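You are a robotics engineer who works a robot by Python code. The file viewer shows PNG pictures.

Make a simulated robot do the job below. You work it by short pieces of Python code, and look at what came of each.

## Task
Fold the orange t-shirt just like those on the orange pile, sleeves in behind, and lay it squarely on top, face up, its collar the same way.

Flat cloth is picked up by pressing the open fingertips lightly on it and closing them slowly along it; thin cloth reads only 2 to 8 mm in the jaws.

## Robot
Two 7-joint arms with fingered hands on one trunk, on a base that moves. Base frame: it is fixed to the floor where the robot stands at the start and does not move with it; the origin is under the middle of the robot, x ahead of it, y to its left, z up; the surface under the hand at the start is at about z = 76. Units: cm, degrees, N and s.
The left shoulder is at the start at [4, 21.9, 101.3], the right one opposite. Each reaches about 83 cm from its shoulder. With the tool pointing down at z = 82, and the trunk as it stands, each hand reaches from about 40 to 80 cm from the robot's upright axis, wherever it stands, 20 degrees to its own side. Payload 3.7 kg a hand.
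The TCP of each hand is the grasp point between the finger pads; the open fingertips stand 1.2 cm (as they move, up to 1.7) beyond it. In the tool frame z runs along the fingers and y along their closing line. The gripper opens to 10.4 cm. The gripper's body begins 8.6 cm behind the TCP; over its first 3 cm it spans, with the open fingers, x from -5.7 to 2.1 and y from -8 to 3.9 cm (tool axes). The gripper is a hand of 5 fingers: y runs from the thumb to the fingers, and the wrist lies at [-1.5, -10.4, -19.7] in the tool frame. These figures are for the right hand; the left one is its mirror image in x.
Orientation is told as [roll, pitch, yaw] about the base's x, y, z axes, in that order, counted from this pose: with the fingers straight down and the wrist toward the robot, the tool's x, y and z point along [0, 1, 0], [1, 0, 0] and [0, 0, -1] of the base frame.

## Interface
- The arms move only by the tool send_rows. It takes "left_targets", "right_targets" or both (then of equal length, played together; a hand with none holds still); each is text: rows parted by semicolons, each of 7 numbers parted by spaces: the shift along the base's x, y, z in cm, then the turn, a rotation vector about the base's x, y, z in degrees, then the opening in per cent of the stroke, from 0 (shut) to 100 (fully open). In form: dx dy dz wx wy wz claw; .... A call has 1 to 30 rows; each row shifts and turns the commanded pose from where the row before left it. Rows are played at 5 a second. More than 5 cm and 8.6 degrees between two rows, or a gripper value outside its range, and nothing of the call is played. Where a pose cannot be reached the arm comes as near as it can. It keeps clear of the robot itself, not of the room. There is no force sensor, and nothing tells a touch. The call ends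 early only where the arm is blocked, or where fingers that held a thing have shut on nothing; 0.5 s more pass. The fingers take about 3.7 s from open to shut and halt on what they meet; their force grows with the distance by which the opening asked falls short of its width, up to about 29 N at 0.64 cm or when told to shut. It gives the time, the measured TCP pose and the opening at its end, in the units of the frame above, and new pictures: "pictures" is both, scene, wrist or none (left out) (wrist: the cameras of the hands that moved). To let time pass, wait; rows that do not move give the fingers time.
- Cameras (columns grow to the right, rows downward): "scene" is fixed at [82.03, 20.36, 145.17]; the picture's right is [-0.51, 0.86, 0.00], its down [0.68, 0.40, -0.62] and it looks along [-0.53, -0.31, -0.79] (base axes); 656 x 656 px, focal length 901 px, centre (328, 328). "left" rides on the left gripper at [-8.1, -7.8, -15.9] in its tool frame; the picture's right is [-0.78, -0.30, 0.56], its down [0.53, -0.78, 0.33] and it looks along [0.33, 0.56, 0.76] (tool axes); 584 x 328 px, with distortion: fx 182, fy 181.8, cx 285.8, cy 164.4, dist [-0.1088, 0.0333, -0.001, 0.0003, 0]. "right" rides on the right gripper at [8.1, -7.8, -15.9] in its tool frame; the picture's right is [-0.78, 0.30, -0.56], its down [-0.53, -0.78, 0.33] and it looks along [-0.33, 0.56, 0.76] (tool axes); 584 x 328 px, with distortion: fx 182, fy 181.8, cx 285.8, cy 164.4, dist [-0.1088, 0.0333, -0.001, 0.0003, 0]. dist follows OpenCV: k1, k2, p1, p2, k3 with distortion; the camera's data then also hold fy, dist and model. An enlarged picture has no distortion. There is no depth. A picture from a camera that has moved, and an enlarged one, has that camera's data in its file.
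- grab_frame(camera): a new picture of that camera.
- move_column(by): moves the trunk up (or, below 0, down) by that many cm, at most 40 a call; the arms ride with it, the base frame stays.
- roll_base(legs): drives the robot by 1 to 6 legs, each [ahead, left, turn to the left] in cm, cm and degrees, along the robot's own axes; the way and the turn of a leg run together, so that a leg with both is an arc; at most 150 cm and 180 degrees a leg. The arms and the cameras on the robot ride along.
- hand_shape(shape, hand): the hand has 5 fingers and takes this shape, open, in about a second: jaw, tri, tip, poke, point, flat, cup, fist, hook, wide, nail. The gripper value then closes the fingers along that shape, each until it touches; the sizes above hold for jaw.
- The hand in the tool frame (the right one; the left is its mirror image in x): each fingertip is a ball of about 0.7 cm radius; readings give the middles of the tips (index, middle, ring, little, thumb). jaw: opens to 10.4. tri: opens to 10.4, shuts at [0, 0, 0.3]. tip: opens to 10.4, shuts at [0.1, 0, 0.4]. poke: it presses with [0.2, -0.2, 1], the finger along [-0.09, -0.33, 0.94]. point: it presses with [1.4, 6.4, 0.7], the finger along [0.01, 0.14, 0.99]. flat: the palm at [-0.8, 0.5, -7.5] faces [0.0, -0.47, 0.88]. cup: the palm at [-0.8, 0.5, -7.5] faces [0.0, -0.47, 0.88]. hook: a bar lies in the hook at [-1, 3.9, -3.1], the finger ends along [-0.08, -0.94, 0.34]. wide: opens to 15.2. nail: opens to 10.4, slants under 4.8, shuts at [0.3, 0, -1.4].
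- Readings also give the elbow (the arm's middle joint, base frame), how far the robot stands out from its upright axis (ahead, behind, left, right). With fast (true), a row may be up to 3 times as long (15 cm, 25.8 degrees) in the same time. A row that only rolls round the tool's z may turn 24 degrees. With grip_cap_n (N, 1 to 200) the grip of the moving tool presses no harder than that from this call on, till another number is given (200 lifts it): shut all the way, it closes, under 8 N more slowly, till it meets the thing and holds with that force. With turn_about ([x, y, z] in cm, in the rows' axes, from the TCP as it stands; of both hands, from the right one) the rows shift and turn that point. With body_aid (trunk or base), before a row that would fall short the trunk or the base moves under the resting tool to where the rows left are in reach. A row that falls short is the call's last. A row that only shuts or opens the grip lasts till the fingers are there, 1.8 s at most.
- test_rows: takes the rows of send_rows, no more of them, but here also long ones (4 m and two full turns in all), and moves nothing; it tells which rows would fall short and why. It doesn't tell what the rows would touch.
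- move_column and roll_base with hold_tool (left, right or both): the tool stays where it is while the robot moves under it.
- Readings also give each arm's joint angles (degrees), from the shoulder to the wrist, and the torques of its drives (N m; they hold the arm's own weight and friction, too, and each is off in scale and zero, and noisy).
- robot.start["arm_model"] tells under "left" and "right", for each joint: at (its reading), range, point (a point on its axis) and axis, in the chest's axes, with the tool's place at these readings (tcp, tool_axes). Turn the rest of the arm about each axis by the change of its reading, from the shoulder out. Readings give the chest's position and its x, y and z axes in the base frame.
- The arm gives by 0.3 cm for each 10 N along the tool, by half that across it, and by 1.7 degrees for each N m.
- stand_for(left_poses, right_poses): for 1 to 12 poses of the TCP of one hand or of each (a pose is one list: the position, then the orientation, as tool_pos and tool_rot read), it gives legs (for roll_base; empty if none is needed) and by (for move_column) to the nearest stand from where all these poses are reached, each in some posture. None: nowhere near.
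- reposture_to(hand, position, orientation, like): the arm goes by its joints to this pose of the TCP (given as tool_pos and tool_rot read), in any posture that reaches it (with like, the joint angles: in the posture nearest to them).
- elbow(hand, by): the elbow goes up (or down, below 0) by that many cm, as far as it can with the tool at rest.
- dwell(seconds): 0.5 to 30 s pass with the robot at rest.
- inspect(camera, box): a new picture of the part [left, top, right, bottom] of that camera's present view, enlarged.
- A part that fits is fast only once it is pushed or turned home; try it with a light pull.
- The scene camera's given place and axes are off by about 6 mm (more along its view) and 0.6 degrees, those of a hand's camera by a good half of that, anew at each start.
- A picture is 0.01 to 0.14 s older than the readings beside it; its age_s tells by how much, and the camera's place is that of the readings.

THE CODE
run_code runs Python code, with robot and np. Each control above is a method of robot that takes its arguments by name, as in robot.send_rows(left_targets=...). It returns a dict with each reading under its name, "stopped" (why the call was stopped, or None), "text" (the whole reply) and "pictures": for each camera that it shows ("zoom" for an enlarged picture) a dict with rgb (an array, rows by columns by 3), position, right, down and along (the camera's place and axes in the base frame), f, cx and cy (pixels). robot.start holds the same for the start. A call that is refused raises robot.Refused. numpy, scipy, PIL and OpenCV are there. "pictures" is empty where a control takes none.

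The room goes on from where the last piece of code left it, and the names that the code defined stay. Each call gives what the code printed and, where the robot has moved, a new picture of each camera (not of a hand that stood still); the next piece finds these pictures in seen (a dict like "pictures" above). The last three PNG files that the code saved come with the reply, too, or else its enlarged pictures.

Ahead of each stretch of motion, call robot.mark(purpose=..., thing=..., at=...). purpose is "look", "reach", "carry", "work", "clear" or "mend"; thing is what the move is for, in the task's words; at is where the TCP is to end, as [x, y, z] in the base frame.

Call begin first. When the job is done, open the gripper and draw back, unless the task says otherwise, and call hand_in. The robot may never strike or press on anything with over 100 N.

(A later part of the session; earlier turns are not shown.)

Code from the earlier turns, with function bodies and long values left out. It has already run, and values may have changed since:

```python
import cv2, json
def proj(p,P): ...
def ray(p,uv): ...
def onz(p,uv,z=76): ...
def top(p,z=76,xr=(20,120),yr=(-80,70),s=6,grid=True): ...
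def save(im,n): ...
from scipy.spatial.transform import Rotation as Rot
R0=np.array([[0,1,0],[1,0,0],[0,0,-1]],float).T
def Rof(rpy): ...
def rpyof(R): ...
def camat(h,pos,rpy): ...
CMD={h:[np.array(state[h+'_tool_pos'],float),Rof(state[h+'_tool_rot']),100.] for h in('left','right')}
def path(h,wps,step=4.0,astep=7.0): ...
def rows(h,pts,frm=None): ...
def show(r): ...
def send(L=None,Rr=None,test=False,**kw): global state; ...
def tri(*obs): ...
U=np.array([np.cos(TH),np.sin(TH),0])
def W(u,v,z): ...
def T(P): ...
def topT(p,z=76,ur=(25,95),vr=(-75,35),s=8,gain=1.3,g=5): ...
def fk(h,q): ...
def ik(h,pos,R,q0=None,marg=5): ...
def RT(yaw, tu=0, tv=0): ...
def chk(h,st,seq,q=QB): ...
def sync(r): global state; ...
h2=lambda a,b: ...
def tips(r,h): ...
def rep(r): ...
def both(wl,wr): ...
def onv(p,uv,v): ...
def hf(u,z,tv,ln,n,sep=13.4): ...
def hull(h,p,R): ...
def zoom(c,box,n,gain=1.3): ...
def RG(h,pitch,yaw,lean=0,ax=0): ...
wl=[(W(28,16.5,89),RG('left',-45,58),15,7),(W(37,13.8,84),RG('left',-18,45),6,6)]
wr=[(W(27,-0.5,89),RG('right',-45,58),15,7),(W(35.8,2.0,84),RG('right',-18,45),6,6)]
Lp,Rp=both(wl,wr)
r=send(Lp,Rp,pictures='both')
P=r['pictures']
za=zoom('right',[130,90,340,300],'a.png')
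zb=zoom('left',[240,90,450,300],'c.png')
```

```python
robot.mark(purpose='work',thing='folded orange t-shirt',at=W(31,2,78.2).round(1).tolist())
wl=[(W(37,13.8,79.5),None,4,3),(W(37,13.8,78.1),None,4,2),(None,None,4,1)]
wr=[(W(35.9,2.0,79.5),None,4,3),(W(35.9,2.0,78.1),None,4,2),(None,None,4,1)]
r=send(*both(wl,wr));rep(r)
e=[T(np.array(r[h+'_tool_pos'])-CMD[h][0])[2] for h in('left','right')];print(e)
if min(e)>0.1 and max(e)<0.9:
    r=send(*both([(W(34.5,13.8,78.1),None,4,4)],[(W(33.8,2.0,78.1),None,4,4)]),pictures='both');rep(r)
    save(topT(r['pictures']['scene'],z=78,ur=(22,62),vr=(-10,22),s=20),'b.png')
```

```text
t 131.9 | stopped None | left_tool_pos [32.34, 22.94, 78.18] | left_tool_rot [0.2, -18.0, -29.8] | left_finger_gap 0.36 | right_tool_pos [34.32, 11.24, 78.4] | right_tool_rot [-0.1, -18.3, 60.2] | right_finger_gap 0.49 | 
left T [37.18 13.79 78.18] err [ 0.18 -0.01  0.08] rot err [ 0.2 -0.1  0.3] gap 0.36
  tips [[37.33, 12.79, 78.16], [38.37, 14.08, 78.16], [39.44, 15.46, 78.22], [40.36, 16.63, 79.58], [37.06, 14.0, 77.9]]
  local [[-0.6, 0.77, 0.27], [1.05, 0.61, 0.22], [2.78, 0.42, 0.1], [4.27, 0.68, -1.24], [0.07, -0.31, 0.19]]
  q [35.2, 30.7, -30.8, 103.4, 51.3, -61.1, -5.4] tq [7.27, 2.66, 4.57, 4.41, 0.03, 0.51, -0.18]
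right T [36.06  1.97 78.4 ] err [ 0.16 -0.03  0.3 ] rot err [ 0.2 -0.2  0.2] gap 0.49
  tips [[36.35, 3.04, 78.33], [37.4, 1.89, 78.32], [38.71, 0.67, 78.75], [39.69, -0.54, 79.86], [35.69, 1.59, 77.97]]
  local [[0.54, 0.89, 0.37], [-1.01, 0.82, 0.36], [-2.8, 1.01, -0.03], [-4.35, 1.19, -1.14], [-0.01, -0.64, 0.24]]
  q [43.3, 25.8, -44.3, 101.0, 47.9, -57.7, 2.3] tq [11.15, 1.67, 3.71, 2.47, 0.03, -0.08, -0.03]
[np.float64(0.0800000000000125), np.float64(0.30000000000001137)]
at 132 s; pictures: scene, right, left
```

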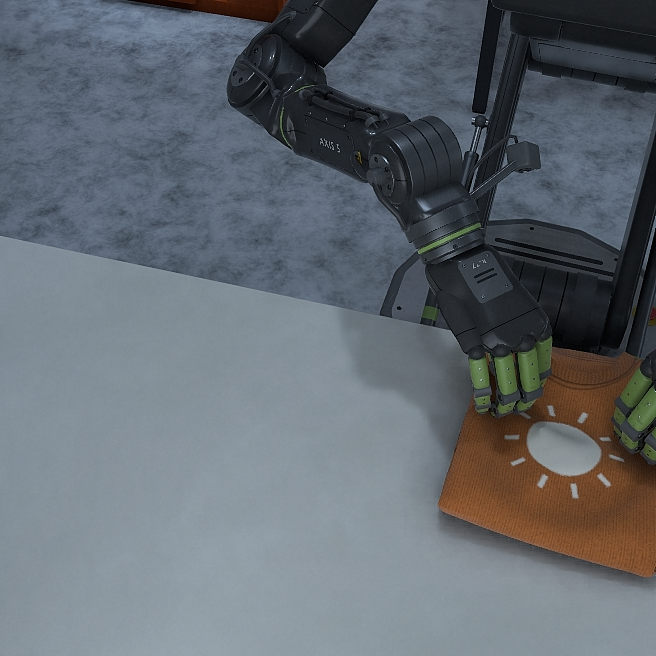

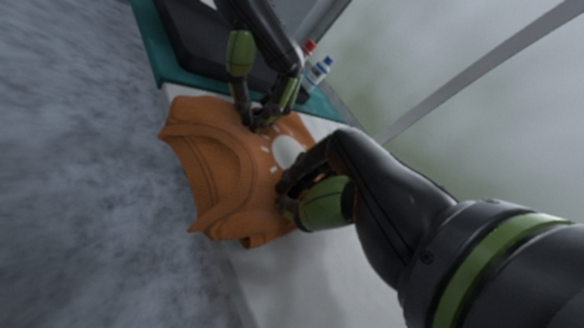

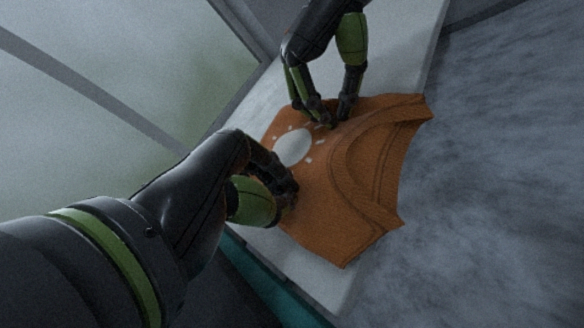

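```python
r=send(*both([(W(34.3,13.8,78.0),None,4,4)],[(W(33.7,2.0,78.15),None,4,4)]),pictures='both');rep(r)
save(topT(r['pictures']['scene'],z=78,ur=(22,62),vr=(-10,22),s=20),'b.png')
za=zoom('right',[150,120,320,280],'a.png')
print(T(onz(r['pictures']['right'],(0,0),77)))
```

```text
t 134.0 | stopped None | left_tool_pos [29.85, 22.16, 78.22] | left_tool_rot [0.3, -18.2, -29.9] | left_finger_gap 0.08 | right_tool_pos [32.28, 10.73, 78.56] | right_tool_rot [-0.1, -18.4, 60.2] | right_finger_gap 0.54 | 
left T [34.57 13.68 78.22] err [ 0.27 -0.12  0.22] rot err [ 0.1 -0.3  0.2] gap 0.08
  tips [[34.7, 12.61, 78.07], [35.91, 13.93, 78.17], [36.79, 15.43, 78.31], [37.66, 16.72, 79.69], [34.39, 13.89, 77.95]]
  local [[-0.67, 0.76, 0.4], [1.12, 0.72, 0.29], [2.81, 0.35, 0.03], [4.35, 0.5, -1.36], [0.02, -0.35, 0.17]]
  q [31.3, 31.9, -29.4, 109.7, 49.2, -62.3, -2.7] tq [5.81, 4.17, 4.3, 4.56, -0.04, 0.03, -0.1]
right T [33.96  2.01 78.56] err [0.26 0.01 0.41] rot err [ 0.3 -0.3  0.2] gap 0.54
  tips [[34.25, 3.07, 78.49], [35.3, 1.93, 78.48], [36.61, 0.71, 78.91], [37.58, -0.51, 80.02], [33.27, 1.34, 77.9]]
  local [[0.54, 0.89, 0.37], [-1.01, 0.82, 0.36], [-2.8, 1.01, -0.03], [-4.35, 1.19, -1.14], [0.02, -1.12, 0.32]]
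  q [41.1, 27.3, -44.1, 106.1, 45.8, -58.9, 5.2] tq [8.7, 2.61, 2.53, 1.72, 0.26, -0.72, -0.11]
[17.49920129 23.76858061 77.        ]
at 134 s; pictures: scene, right, left, b.png, a.png
```

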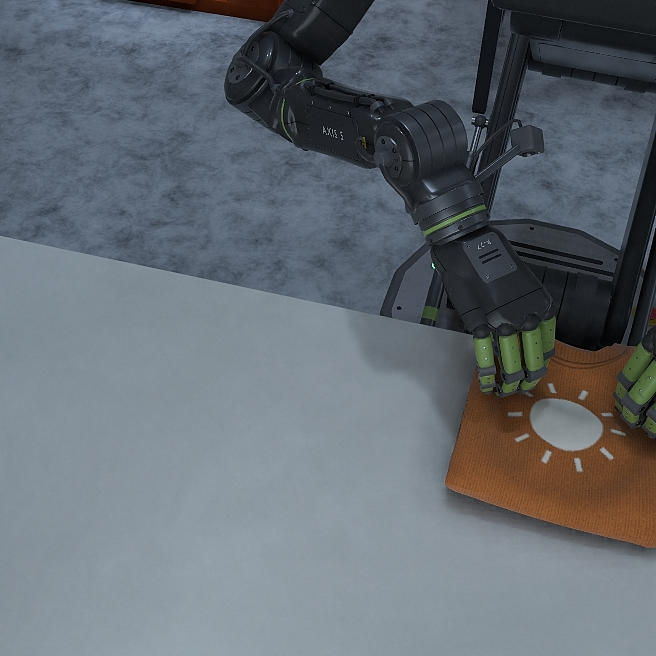

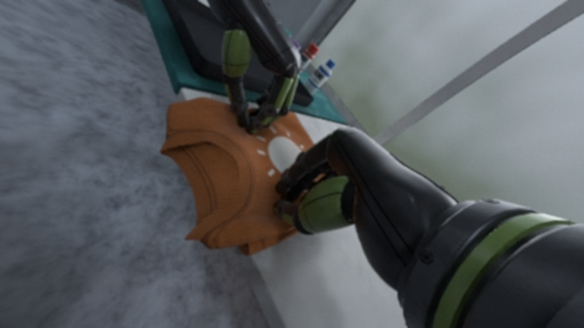

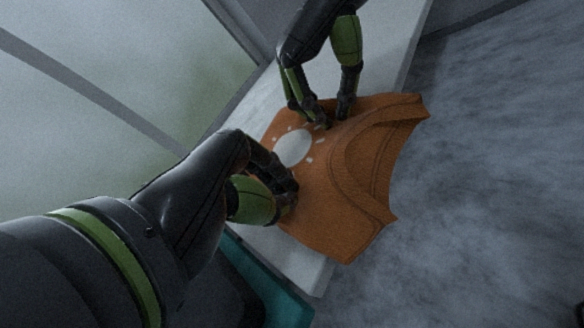

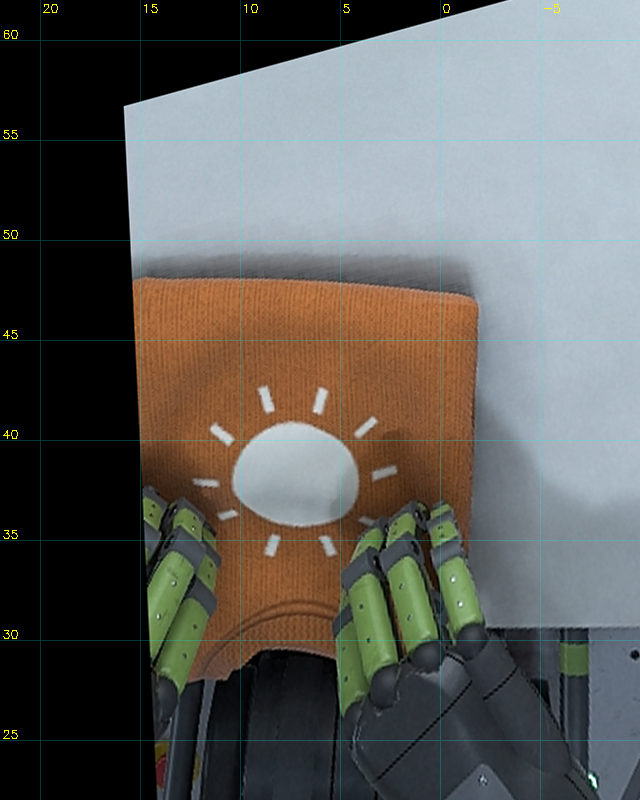

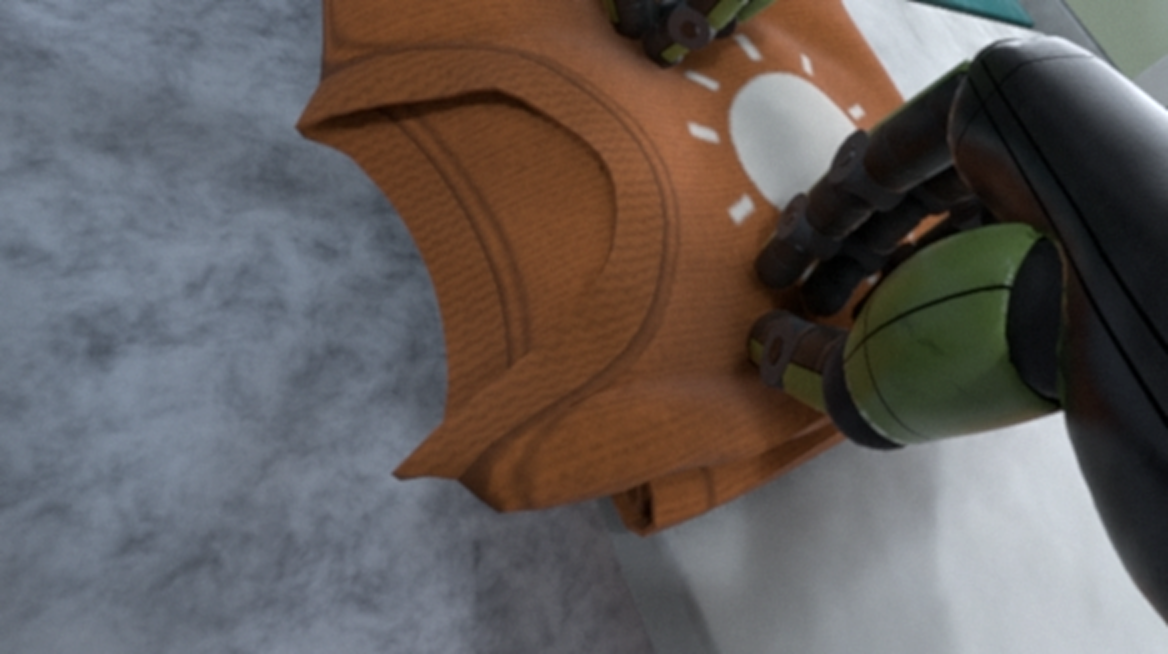

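```python
wl=[(W(31.0,13.8,78.05),None,4,5),(W(31.0,13.8,82.5),None,4,3)]
wr=[(W(30.9,2.0,78.3),None,4,5),(W(30.9,2.0,82.5),None,4,3)]
r=send(*both(wl,wr),pictures='both');rep(r)
save(topT(r['pictures']['scene'],z=78,ur=(17,57),vr=(-10,22),s=20),'b.png')
za=zoom('right',[150,110,340,300],'a.png');zb=zoom('left',[240,110,430,300],'c.png')
```

```text
t 136.2 | stopped None | left_tool_pos [26.51, 21.37, 82.49] | left_tool_rot [0.2, -17.9, -29.9] | left_finger_gap 0.43 | right_tool_pos [29.46, 9.9, 82.48] | right_tool_rot [0.0, -17.9, 60.2] | right_finger_gap 0.34 | 
left T [31.14 13.78 82.49] err [ 0.14 -0.02 -0.01] rot err [ 0.2 -0.   0.2] gap 0.43
  tips [[31.39, 12.63, 82.32], [32.64, 13.9, 82.35], [33.72, 15.17, 82.8], [34.57, 16.37, 84.03], [30.52, 14.41, 81.84]]
  local [[-0.64, 0.89, 0.46], [1.14, 0.89, 0.44], [2.81, 0.9, -0.03], [4.26, 1.05, -1.26], [0.01, -1.04, 0.35]]
  q [32.6, 34.3, -27.5, 119.7, 49.8, -69.9, 4.5] tq [6.56, 3.11, 5.25, 5.1, -0.16, 0.96, -0.08]
right T [31.02  1.94 82.48] err [ 0.12 -0.06 -0.02] rot err [-0.1  0.   0.2] gap 0.34
  tips [[31.31, 3.0, 82.4], [32.36, 1.86, 82.39], [33.68, 0.64, 82.82], [34.66, -0.57, 83.93], [30.43, 1.4, 81.86]]
  local [[0.54, 0.89, 0.37], [-1.01, 0.82, 0.36], [-2.8, 1.01, -0.03], [-4.35, 1.19, -1.14], [0.04, -0.95, 0.34]]
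  q [42.8, 28.8, -42.4, 114.9, 46.3, -66.6, 10.9] tq [12.37, 0.94, 5.68, 3.38, -0.09, 1.11, 0.05]
at 137 s; pictures: scene, right, left, b.png, a.png, c.png
```

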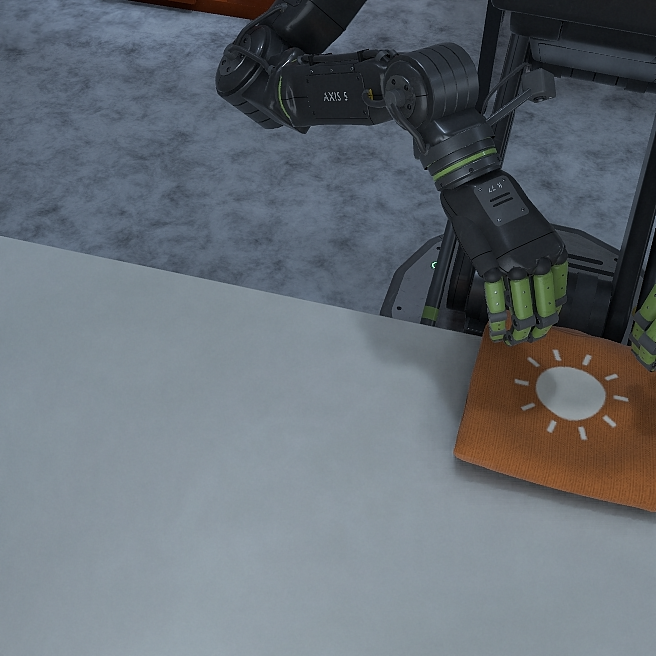

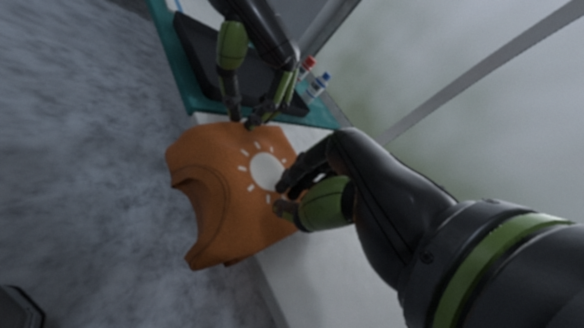

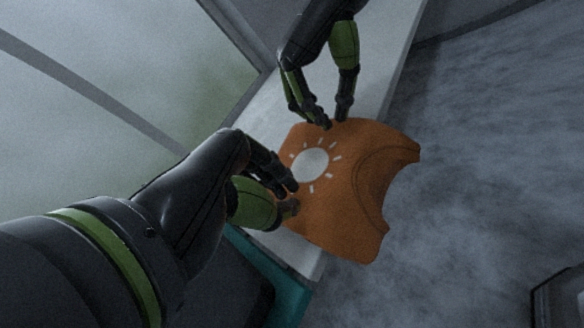

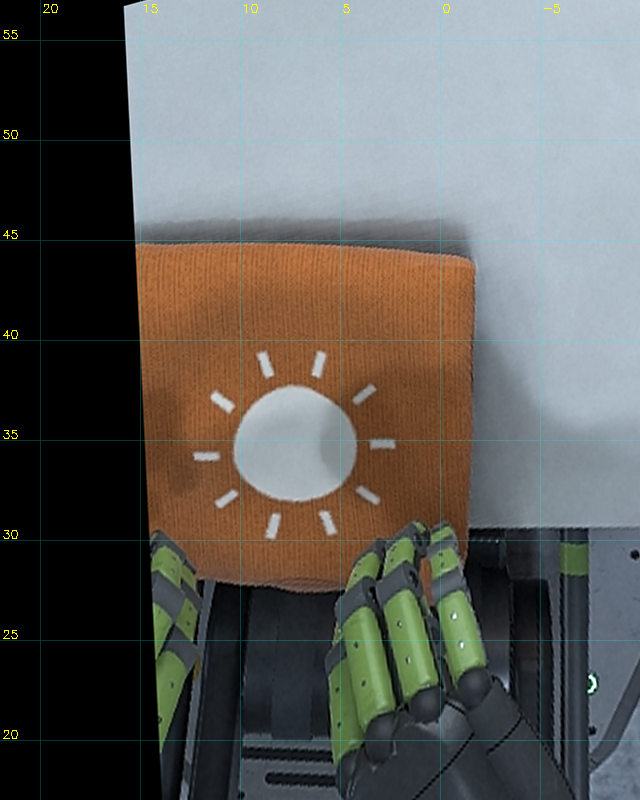

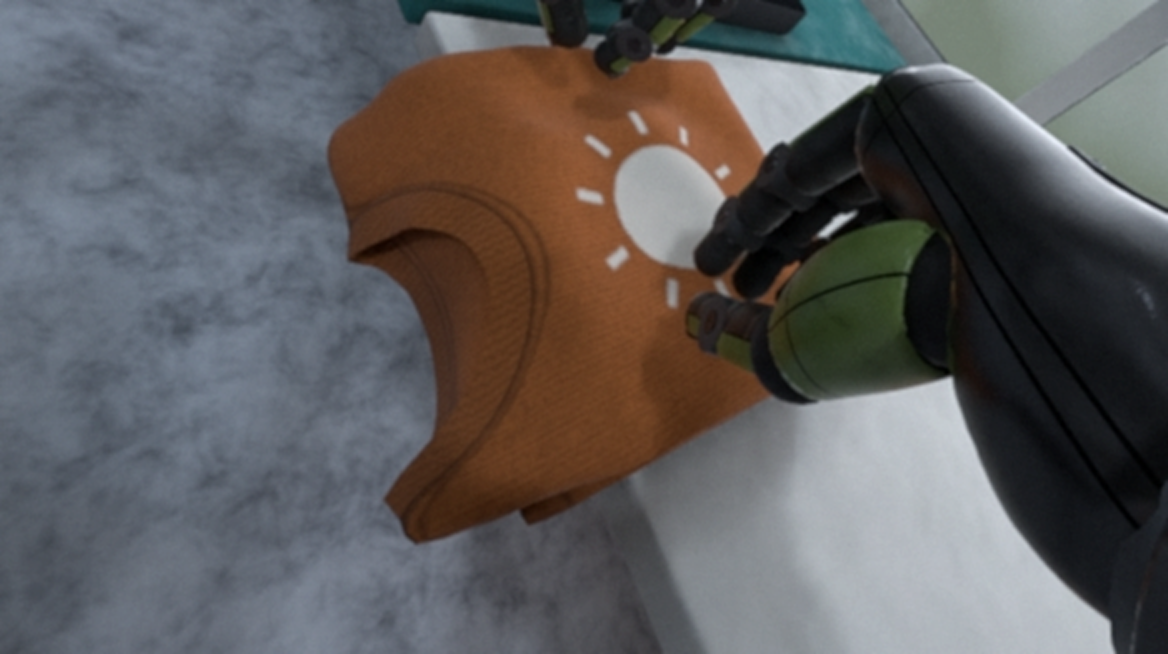

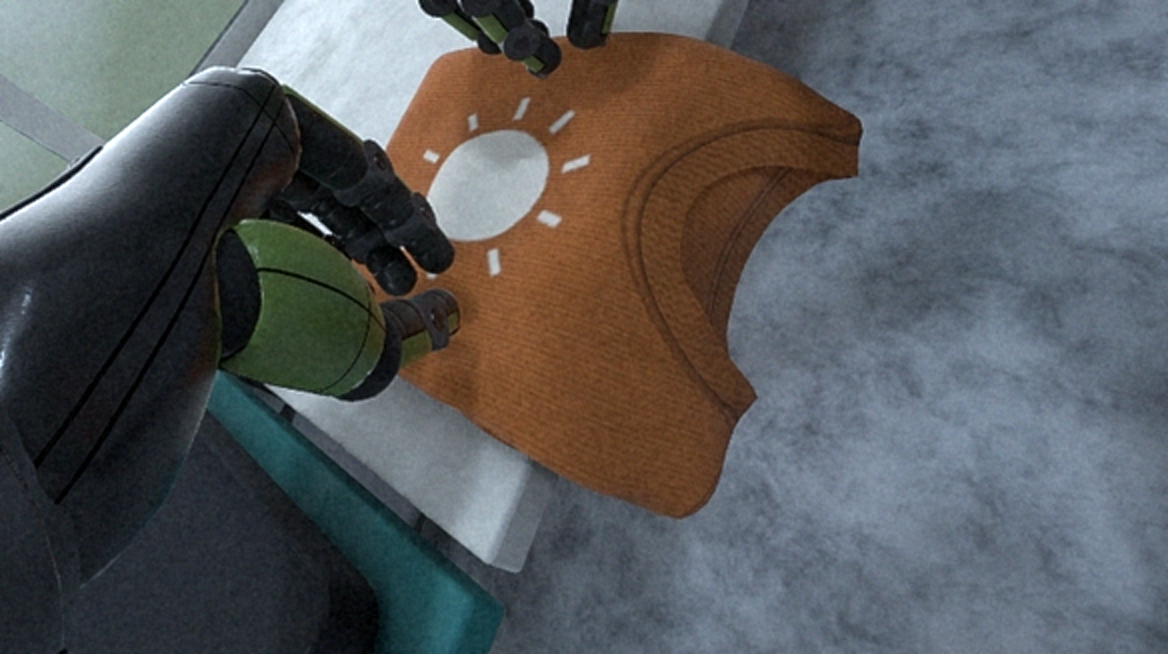

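```python
for n,a,b in [('shR',(418,542),(860,128)),('colR',(385,500),(857,177)),('colL',(348,260),(755,400)),('shL',(331,145),(685,517)),('sun',(672,205),(488,184)),('tableL',(428,12),(497,567))]:
    X,e=tri((za,h2(*a)),(zb,h2(*b)));print(n,T(X).round(1),e)
print('hemR',[T(onz(za,h2(527,523),z)).round(1).tolist() for z in (75,76,77)])
print('edge',[T(onz(za,h2(*p),76.6)).round(1).tolist() for p in [(630,475),(735,650)]],[T(onz(zb,h2(*p),76.6)).round(1).tolist() for p in [(530,462),(497,567),(503,607),(462,650)]])
save(np.hstack([topT(zb,z=76.6,ur=(17,47),vr=(-6,26),s=20),topT(za,z=76.6,ur=(17,47),vr=(-6,26),s=20)]),'a.png')
```

```text
shR [23.5 -0.4 72.8] [0.17, 0.17]
colR [23.4  1.3 71.8] [0.09, 0.09]
colL [24.8 10.8 70.6] [0.06, 0.06]
shL [25.2 15.8 71.9] [0.09, 0.09]
sun [34.9  7.2 78.6] [0.17, 0.17]
tableL [28.8 20.1 76.1] [0.25, 0.25]
hemR [[26.0, -1.5, 75.0], [25.5, -1.5, 76.0], [25.1, -1.4, 77.0]]
edge [[29.0, -1.8, 76.6], [30.1, -8.0, 76.6]] [[28.6, 16.7, 76.6], [28.2, 20.0, 76.6], [27.5, 20.7, 76.6], [28.2, 22.4, 76.6]]
at 137 s; pictures: a.png
```

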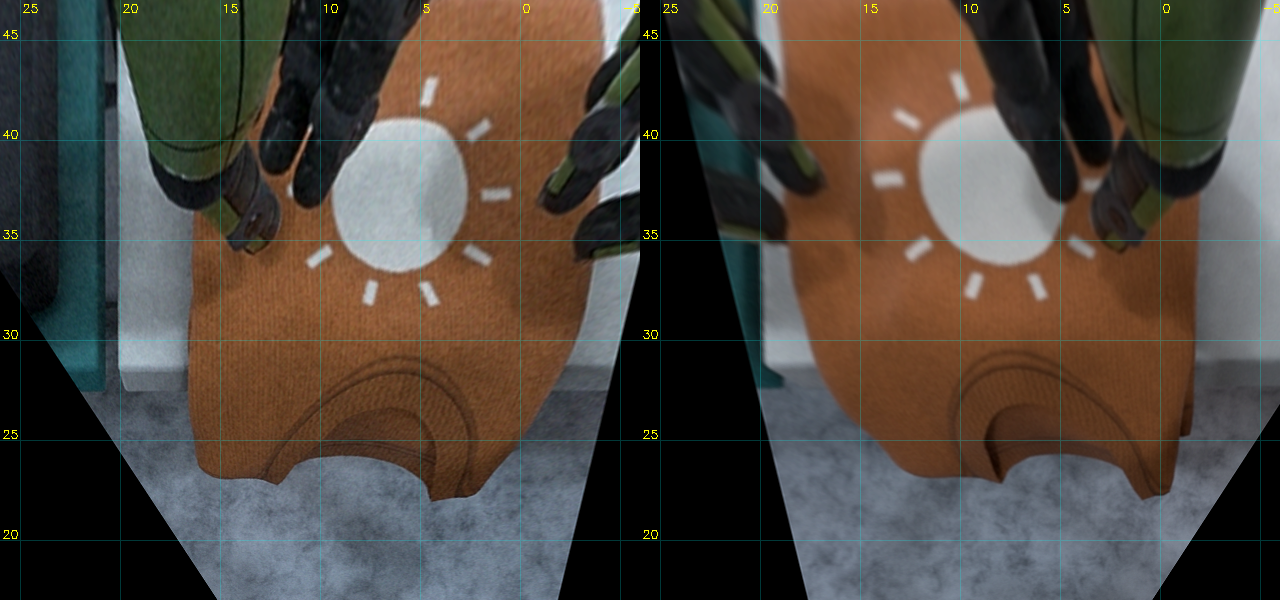

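```python
def byth(h,th,R,pct):
    g=pct*0.104
    return W(*th)-R@np.array([0,-(g/2+0.75),0.3])
RL,RR=RG('left',-60,55),RG('right',-60,55)
wl=[(W(27.5,18.5,84.5),RG('left',-42,52),35,5),(byth('left',(26.3,19.8,73),RL,64),RL,64,6)]
wr=[(W(27.5,-3,84.5),RG('right',-42,52),35,5),(byth('right',(26.5,-4.8,73),RR,64),RR,64,6)]
Lp,Rp=both(wl,wr)
def thumb(p,R,c): return T(p+R@np.array([0,-(c*.052+.75),.3])).round(1).tolist()
for a,b in zip(Lp,Rp): print(thumb(*a),thumb(*b))
t=send(Lp,Rp,test=True)
if 'every row' in t['text']:
    robot.mark(purpose='reach',thing='folded orange t-shirt',at=W(28,2.3,77.3).round(1).tolist())
    r=send(Lp,Rp,pictures='both');rep(r)
    za=zoom('right',[170,100,340,270],'a.png',1.6);zb=zoom('left',[240,100,410,270],'c.png',1.6)
```

```text
[29.6, 15.5, 82.1] [29.5, 0.2, 82.1]
[28.7, 16.6, 82.3] [28.7, -0.9, 82.3]
[27.9, 17.7, 82.4] [27.9, -2.1, 82.4]
[27.2, 18.8, 82.5] [27.2, -3.2, 82.5]
[26.4, 19.8, 82.6] [26.4, -4.3, 82.6]
[26.4, 19.9, 81.0] [26.4, -4.5, 81.0]
[26.3, 19.9, 79.4] [26.4, -4.6, 79.4]
[26.3, 19.9, 77.8] [26.4, -4.7, 77.8]
[26.3, 19.9, 76.2] [26.4, -4.7, 76.2]
[26.3, 19.9, 74.6] [26.4, -4.8, 74.6]
[26.3, 19.8, 73.0] [26.5, -4.8, 73.0]
every row is in reach
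left fingertips at the last pose, as now bent (base frame): [[22.0, 23.8, 77.3], [23.1, 25.1, 77.3], [24.0, 26.6, 77.5], [24.2, 28.4, 78.3], [21.6, 24.9, 75.7]]
right fingertips at the last pose, as now bent (base frame): [[27.2, 4.9, 77.3], [28.8, 4.3, 77.3], [30.3, 3.5, 77.6], [31.4, 2.1, 78.4], [27.4, 3.7, 75.7]]
t 139.6 | stopped None | left_tool_pos [21.77, 24.77, 76.76] | left_tool_rot [-0.3, -60.3, -39.7] | left_finger_gap 6.5 | right_tool_pos [27.51, 3.95, 76.78] | right_tool_rot [0.1, -60.3, 69.8] | right_finger_gap 6.76 | 
left T [27.44 18.29 76.76] err [ 0.12 -0.05  0.08] rot err [-0.3 -0.1  0. ] gap 6.5
  tips [[28.28, 16.08, 80.07], [29.62, 17.04, 80.05], [30.9, 18.18, 80.16], [31.55, 19.98, 81.14], [26.45, 19.71, 72.98]]
  local [[-0.59, 4.01, 0.35], [1.06, 3.99, 0.35], [2.76, 3.99, 0.12], [4.32, 4.3, -1.33], [0.01, -4.14, 0.37]]
  q [-5.5, 24.3, 0.5, 104.9, 116.8, -46.6, -85.3] tq [3.72, 4.64, 2.87, 7.85, 0.92, 0.14, -0.04]
right T [27.59 -3.3  76.78] err [0.07 0.04 0.1 ] rot err [ 0.3 -0.1 -0.1] gap 6.76
  tips [[28.46, -1.07, 79.95], [29.86, -2.04, 79.99], [30.98, -3.29, 80.41], [31.69, -5.06, 81.03], [26.59, -4.76, 73.1]]
  local [[0.58, 3.91, 0.45], [-1.12, 3.95, 0.44], [-2.76, 4.13, -0.1], [-4.36, 4.15, -1.31], [-0.02, -4.07, 0.29]]
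  q [2.5, 28.1, -16.4, 103.5, 121.1, -36.1, -88.5] tq [7.31, 3.68, 4.29, 5.57, 0.77, -0.04, -0.01]
at 140 s; pictures: scene, right, left, a.png, c.png
```

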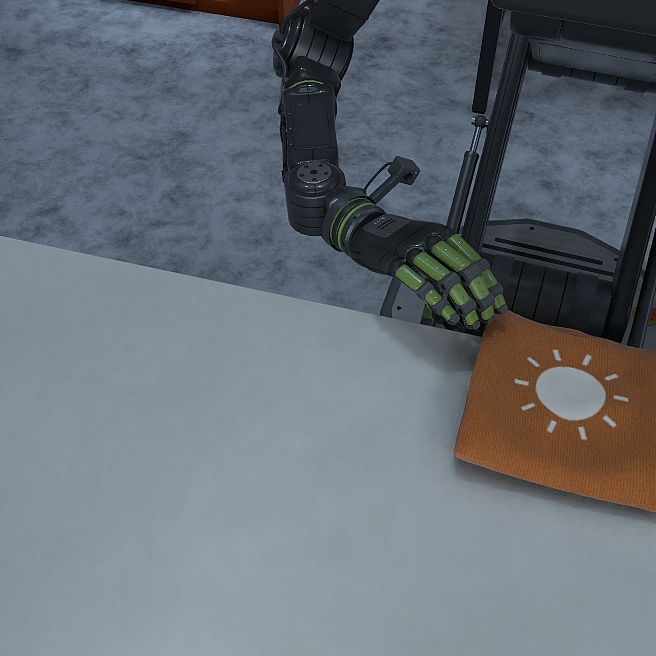

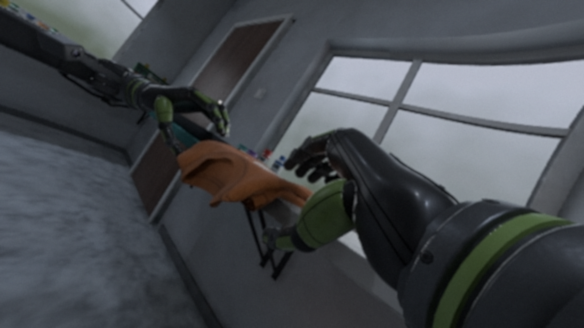

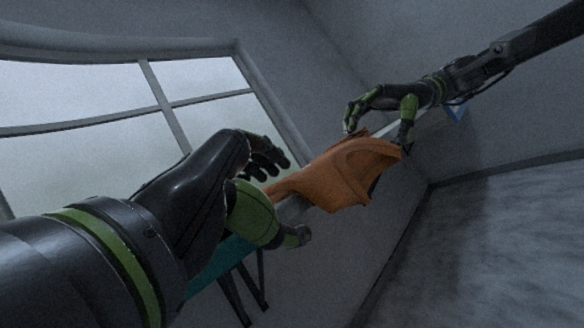

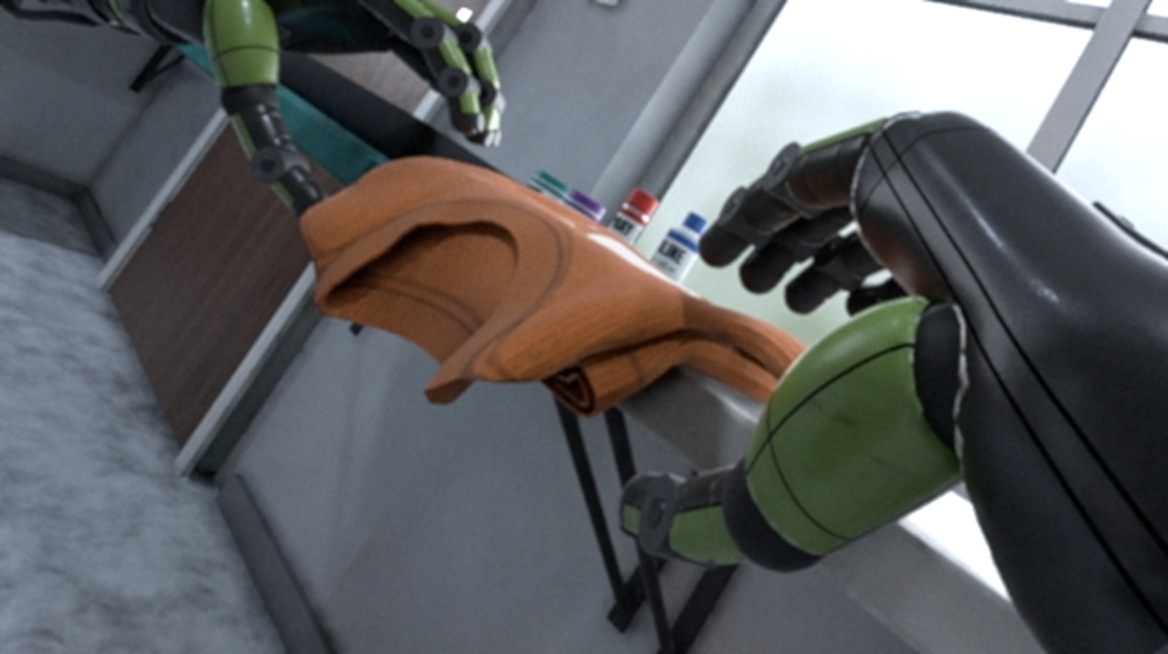

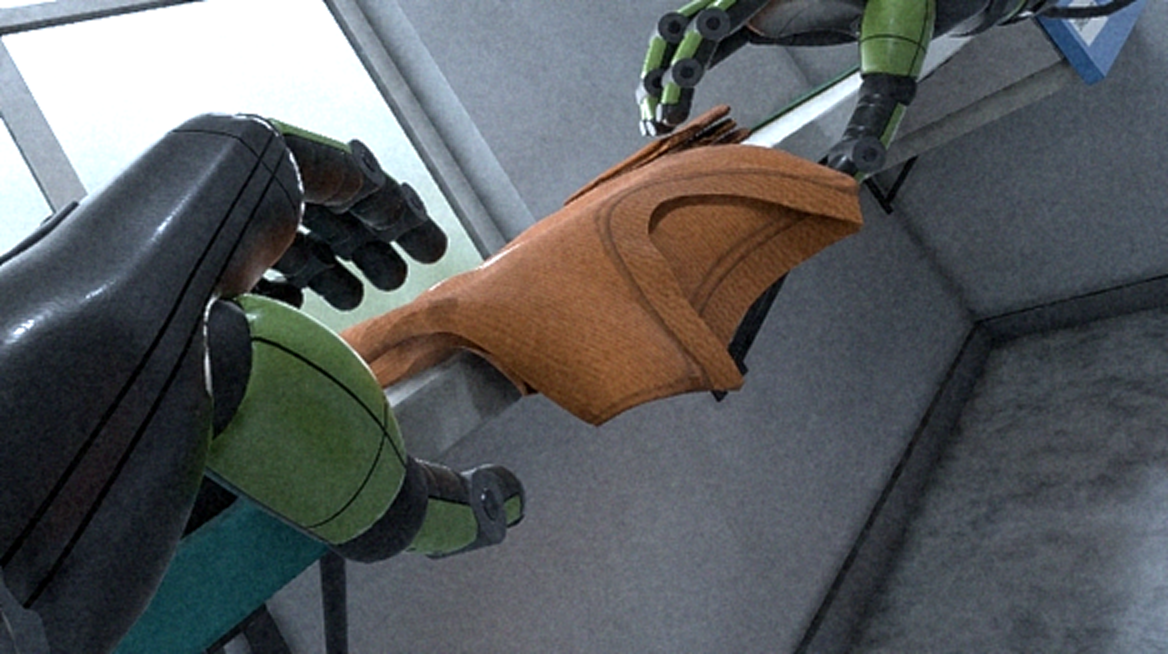

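```python
print('L hem',onv(zb,h2(524,394),16.2).round(1),'L top edge',onv(zb,h2(462,350),16.4).round(1),'L sh',onv(zb,h2(597,425),15.8).round(1))
print('R hem',onv(za,h2(590,414),-1.3).round(1),onv(za,h2(548,382),0).round(1),'R top edge',onv(za,h2(680,365),-1.4).round(1))
def onu(p,uv,u):
    o,d=ray(p,uv);return T(o+d*(u-o@U)/(d@U))
print('under',onu(za,h2(620,405),28.9).round(1),onu(za,h2(700,470),28.9).round(1),onu(zb,h2(500,410),28.7).round(1),onu(zb,h2(440,455),28.7).round(1))
zoom('left',[270,160,350,250],'a.png',2.0);zoom('right',[215,170,295,250],'b.png',2.0);
```

```text
L hem [27.3 16.2 74.5] L top edge [28.6 16.4 76.5] L sh [25.6 15.8 72.8]
R hem [27.1 -1.3 73.8] [26.2  0.  74. ] R top edge [29.9 -1.4 76.3]
under [28.9 -0.8 74.2] [28.9 -4.5 74.2] [28.7 16.3 74.3] [28.7 19.  74.3]
at 140 s; pictures: a.png, b.png
```

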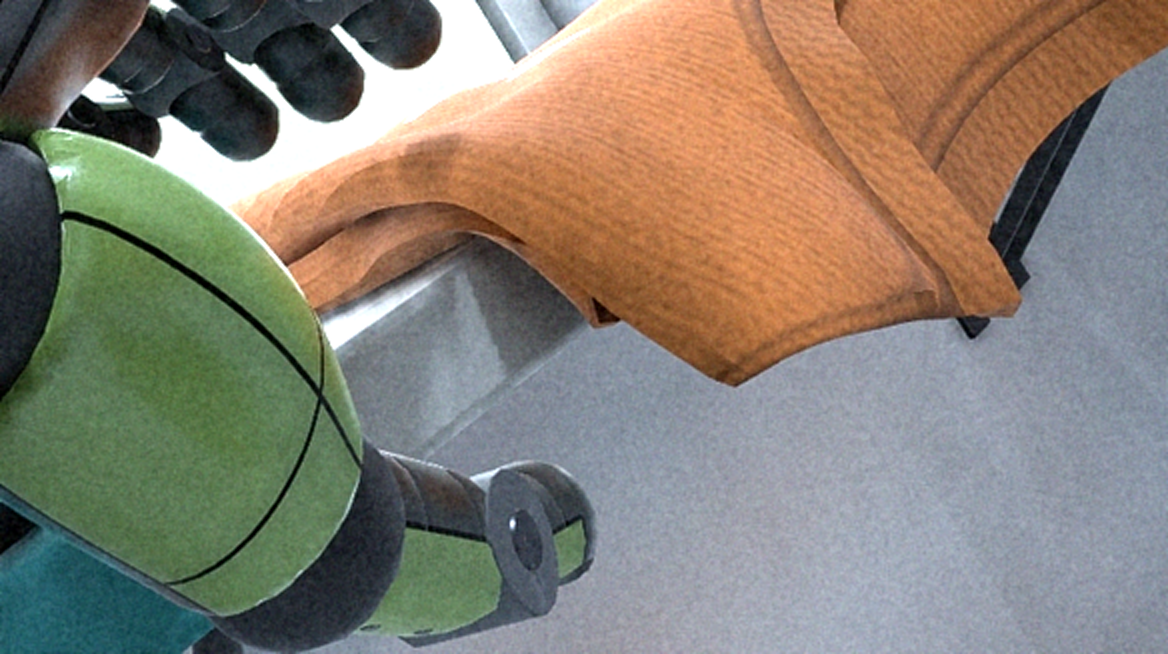

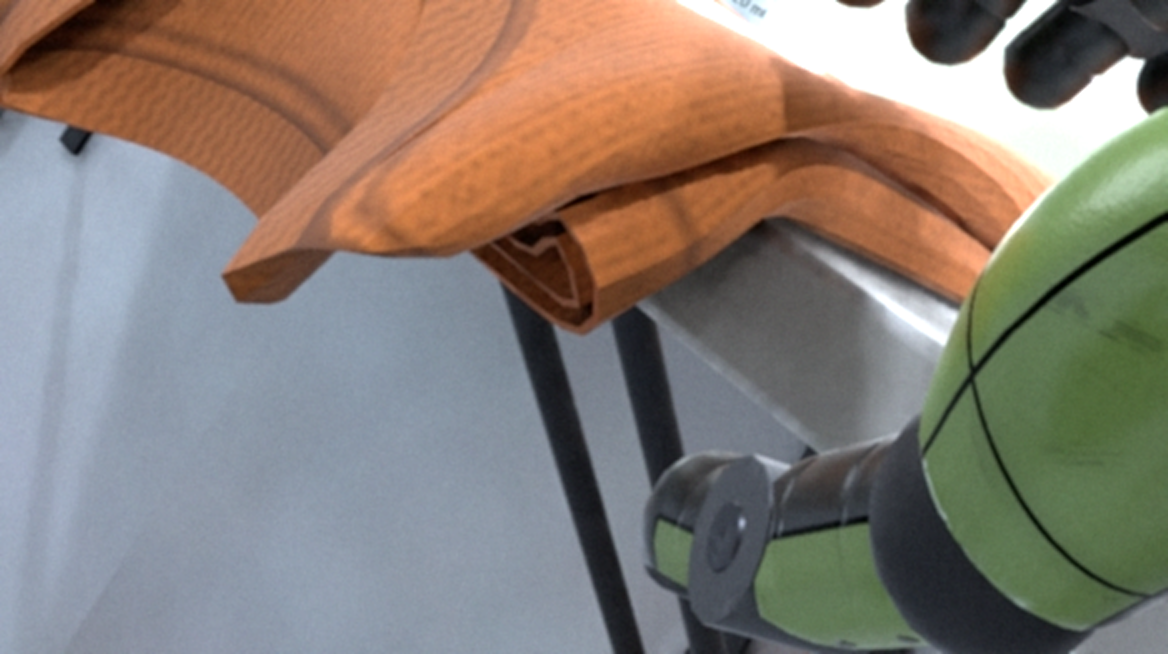

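```python
robot.mark(purpose='reach',thing='folded orange t-shirt',at=W(27.3,16,74.4).round(1).tolist())
p0=T(CMD['left'][0])
wl=[(W(*(p0+[1.3,-2.2,0])),None,64,2),(W(*(p0+[1.3,-2.2,-2.3])),None,64,3),(None,None,64,1),(W(*(p0+[-0.3,-2.2,-2.3])),None,64,4),(W(*(p0+[-0.3,-2.2,-0.6])),None,70,2)]
r=send(path('left',wl),None,pictures='both');rep(r)
zb=zoom('left',[260,140,370,250],'a.png',2.0)
save(topT(r['pictures']['scene'],z=78,ur=(17,57),vr=(-10,22),s=20),'b.png')
```

```text
t 142.5 | stopped None | left_tool_pos [21.98, 22.59, 76.09] | left_tool_rot [-0.2, -60.1, -39.8] | left_finger_gap 7.12 | right_tool_pos [27.49, 3.94, 76.73] | right_tool_rot [0.1, -60.2, 69.8] | right_finger_gap 6.82 | 
left T [27.08 16.13 76.09] err [ 0.06 -0.01  0.01] rot err [-0.1 -0.   0. ] gap 7.12
  tips [[28.02, 13.82, 79.59], [29.48, 14.7, 79.81], [30.71, 15.86, 79.8], [31.17, 17.8, 80.59], [25.94, 17.62, 72.13]]
  local [[-0.56, 4.25, 0.37], [1.14, 4.5, 0.36], [2.81, 4.37, 0.15], [4.3, 4.4, -1.4], [-0.07, -4.37, 0.35]]
  q [-5.7, 22.1, -1.6, 105.8, 113.7, -44.9, -85.2] tq [3.67, 3.08, 2.87, 7.33, 1.08, 0.01, -0.14]
right T [27.57 -3.31 76.73] err [0.05 0.03 0.05] rot err [ 0.2 -0.  -0.1] gap 6.82
  tips [[28.44, -1.07, 79.9], [29.84, -2.04, 79.94], [30.96, -3.29, 80.36], [31.7, -4.99, 81.02], [26.57, -4.77, 73.05]]
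  local [[0.58, 3.91, 0.45], [-1.12, 3.95, 0.44], [-2.76, 4.13, -0.1], [-4.34, 4.22, -1.27], [-0.02, -4.07, 0.29]]
  q [2.5, 28.2, -16.5, 103.6, 120.9, -36.0, -88.4] tq [7.3, 3.61, 3.83, 5.86, 0.72, 0.09, 0.07]
at 143 s; pictures: scene, left, a.png, b.png
```

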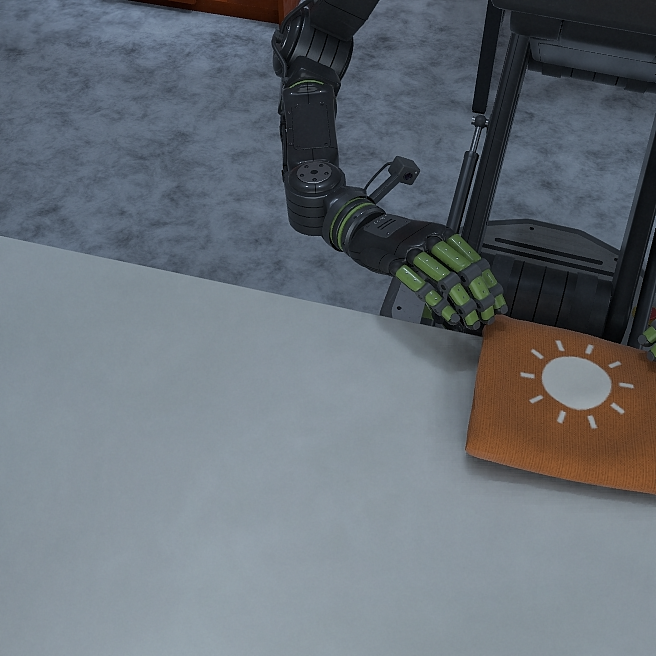

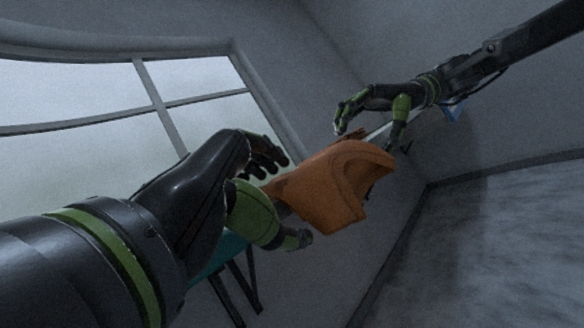

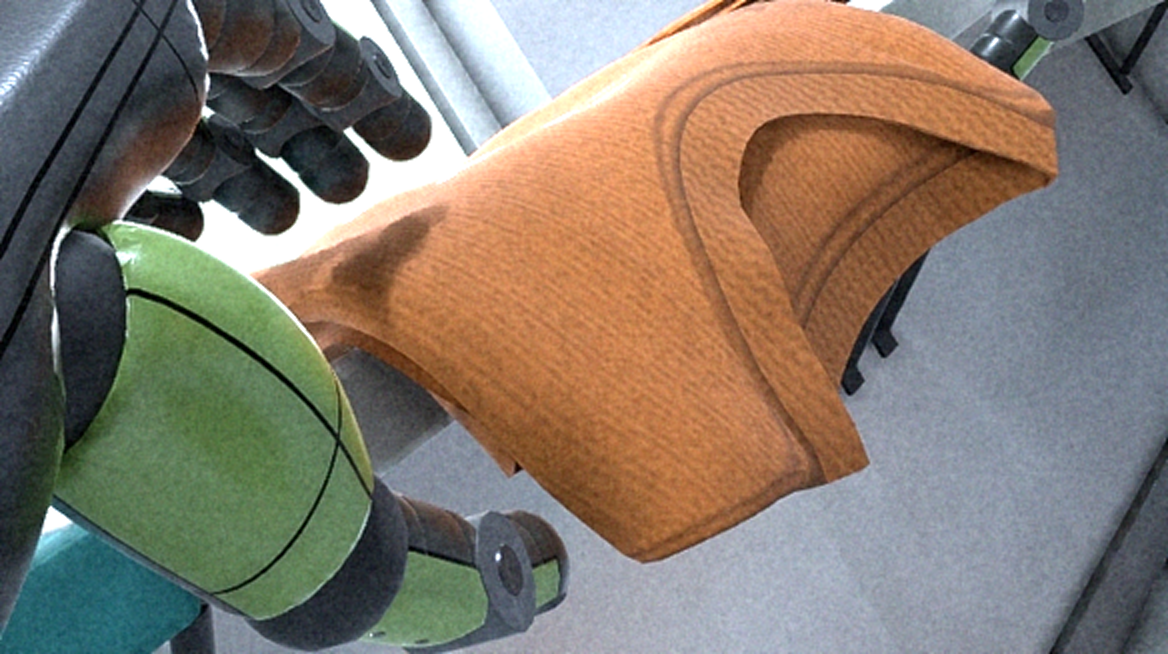

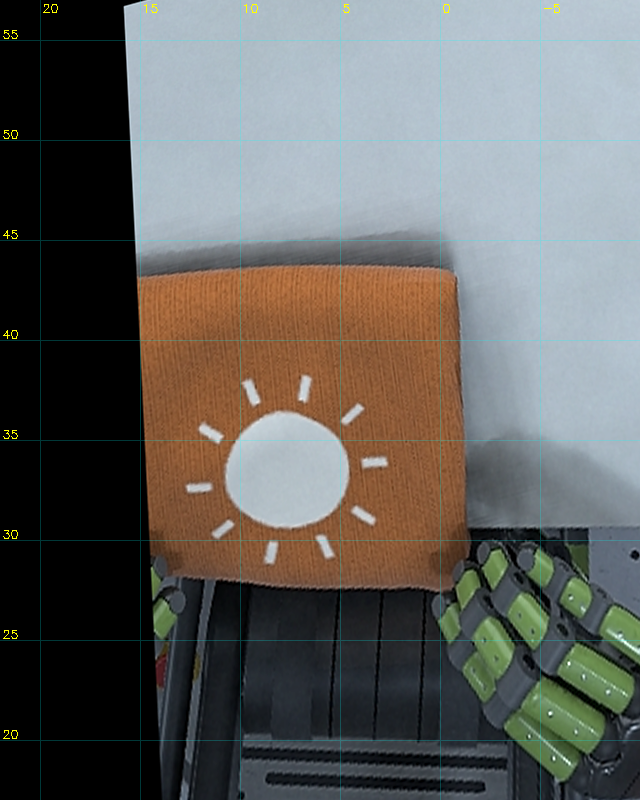

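```python
for v in (15.6,16.2): print('L hem',onv(zb,h2(512,477),v).round(1),'L top edge',onv(zb,h2(352,345),v).round(1),'L sh',onv(zb,h2(642,560),v).round(1))
za=zoom('right',[205,165,305,255],'a.png',1.8)
```

```text
L hem [27.7 15.6 72.8] L top edge [30.5 15.6 76.4] L sh [25.5 15.6 70.9]
L hem [26.7 16.2 73.1] L top edge [29.3 16.2 76.5] L sh [24.6 16.2 71.3]
at 143 s; pictures: a.png
```

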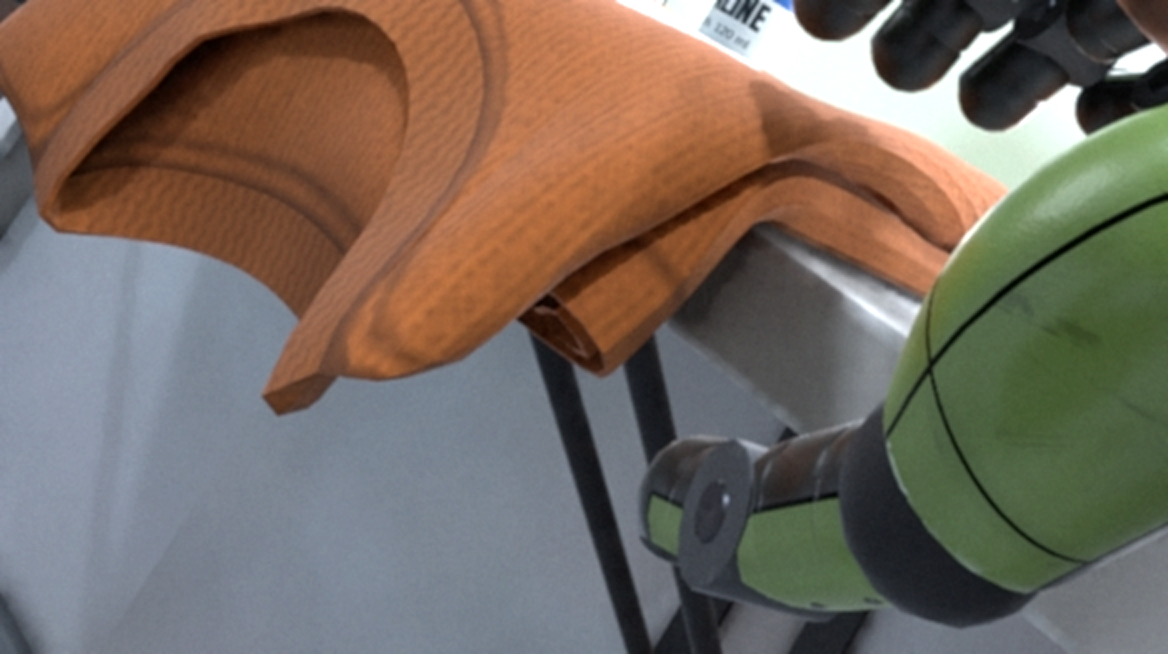

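```python
print('Redge',onu(za,h2(755,224),28.95).round(1))
v=onu(za,h2(755,224),28.95)[1]
print('R hem',onv(za,h2(602,376),v).round(1),onv(za,h2(602,376),-1.3).round(1))
print('Ledge',onu(zb,h2(352,345),28.7).round(1)); v=onu(zb,h2(352,345),28.7)[1];print(onv(zb,h2(512,477),v).round(1))
```

```text
Redge [29.  -1.9 76.3]
R hem [27.5 -1.9 73.2] [28.3 -1.3 73. ]
Ledge [28.7 16.5 76.5]
[26.2 16.5 73.2]
at 143 s; pictures: none, as the robot has not moved
```

```python
robot.mark(purpose='reach',thing='folded orange t-shirt',at=W(28.2,1.9,77.4).round(1).tolist())
def seq(h,R,L): return [(byth(h,th,R,p),R,p,n) for th,p,n in L]
wl=seq('left',RL,[((28.4,17.2,71.5),72,3),((29.0,13.9,71.6),72,3),((28.7,13.9,72.8),60,3),((27.85,13.9,73.7),50,3),((27.6,13.9,74.7),39,3),((27.6,13.9,75.9),24,3),((27.6,13.7,76.8),0,6),((27.6,13.7,76.8),0,1)])
wr=seq('right',RR,[((28.6,-2.6,71.5),72,3),((29.3,0.8,71.6),72,3),((29.0,0.8,72.8),60,3),((28.1,0.8,73.7),50,3),((27.85,0.8,74.7),39,3),((27.85,0.8,75.9),24,3),((27.85,1.0,76.8),0,6),((27.85,1.0,76.8),0,1)])
Lp,Rp=both(wl,wr)
t=send(Lp,Rp,test=True)
if 'every row' in t['text']:
    r=send(Lp[:18],Rp[:18],grip_cap_n=16);rep(r)
    za=zoom('right',[205,150,315,255],'a.png',1.8);zb=zoom('left',[260,140,370,250],'b.png',1.8)
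```

```text
every row is in reach
left fingertips at the last pose, as now bent (base frame): [[24.9, 18.3, 81.2], [26.0, 19.5, 81.3], [26.9, 21.0, 81.4], [26.9, 22.9, 82.1], [21.9, 21.6, 73.7]]
right fingertips at the last pose, as now bent (base frame): [[27.0, 10.7, 80.9], [28.6, 10.2, 80.9], [30.1, 9.3, 81.2], [31.2, 7.8, 82.0], [26.2, 6.6, 73.9]]
t 147.4 | stopped None | left_tool_pos [23.73, 20.06, 77.79] | left_tool_rot [-0.3, -60.2, -39.7] | left_finger_gap 2.3 | right_tool_pos [26.96, 8.76, 77.83] | right_tool_rot [0.2, -60.2, 69.7] | right_finger_gap 2.24 | 
left T [28.11 13.23 77.79] err [ 0.09 -0.06  0.01] rot err [-0.2 -0.1  0. ] gap 2.3
  tips [[28.2, 12.22, 78.98], [29.68, 12.87, 79.31], [30.87, 14.15, 79.15], [31.52, 15.82, 79.92], [27.8, 13.49, 77.22]]
  local [[-0.51, 1.47, 0.17], [1.07, 1.92, 0.28], [2.78, 1.6, 0.04], [4.27, 1.78, -1.21], [-0.11, -0.69, -0.06]]
  q [-2.3, 22.0, -6.6, 107.8, 109.0, -39.6, -80.0] tq [4.0, 2.84, 3.26, 7.28, 0.95, 0.16, -0.16]
right T [28.31  1.48 77.83] err [0.03 0.08 0.05] rot err [ 0.2  0.  -0.1] gap 2.24
  tips [[28.49, 2.57, 78.94], [29.9, 1.68, 79.2], [30.96, 0.63, 79.27], [31.78, -1.13, 79.94], [28.01, 1.18, 77.32]]
  local [[0.48, 1.45, 0.31], [-1.19, 1.73, 0.25], [-2.66, 1.67, 0.0], [-4.34, 1.77, -1.17], [0.07, -0.65, -0.11]]
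  q [7.1, 26.5, -24.6, 105.1, 115.2, -28.1, -83.5] tq [8.26, 2.55, 3.88, 5.45, 0.66, 0.13, -0.03]
at 148 s; pictures: scene, right, left, a.png, b.png
```

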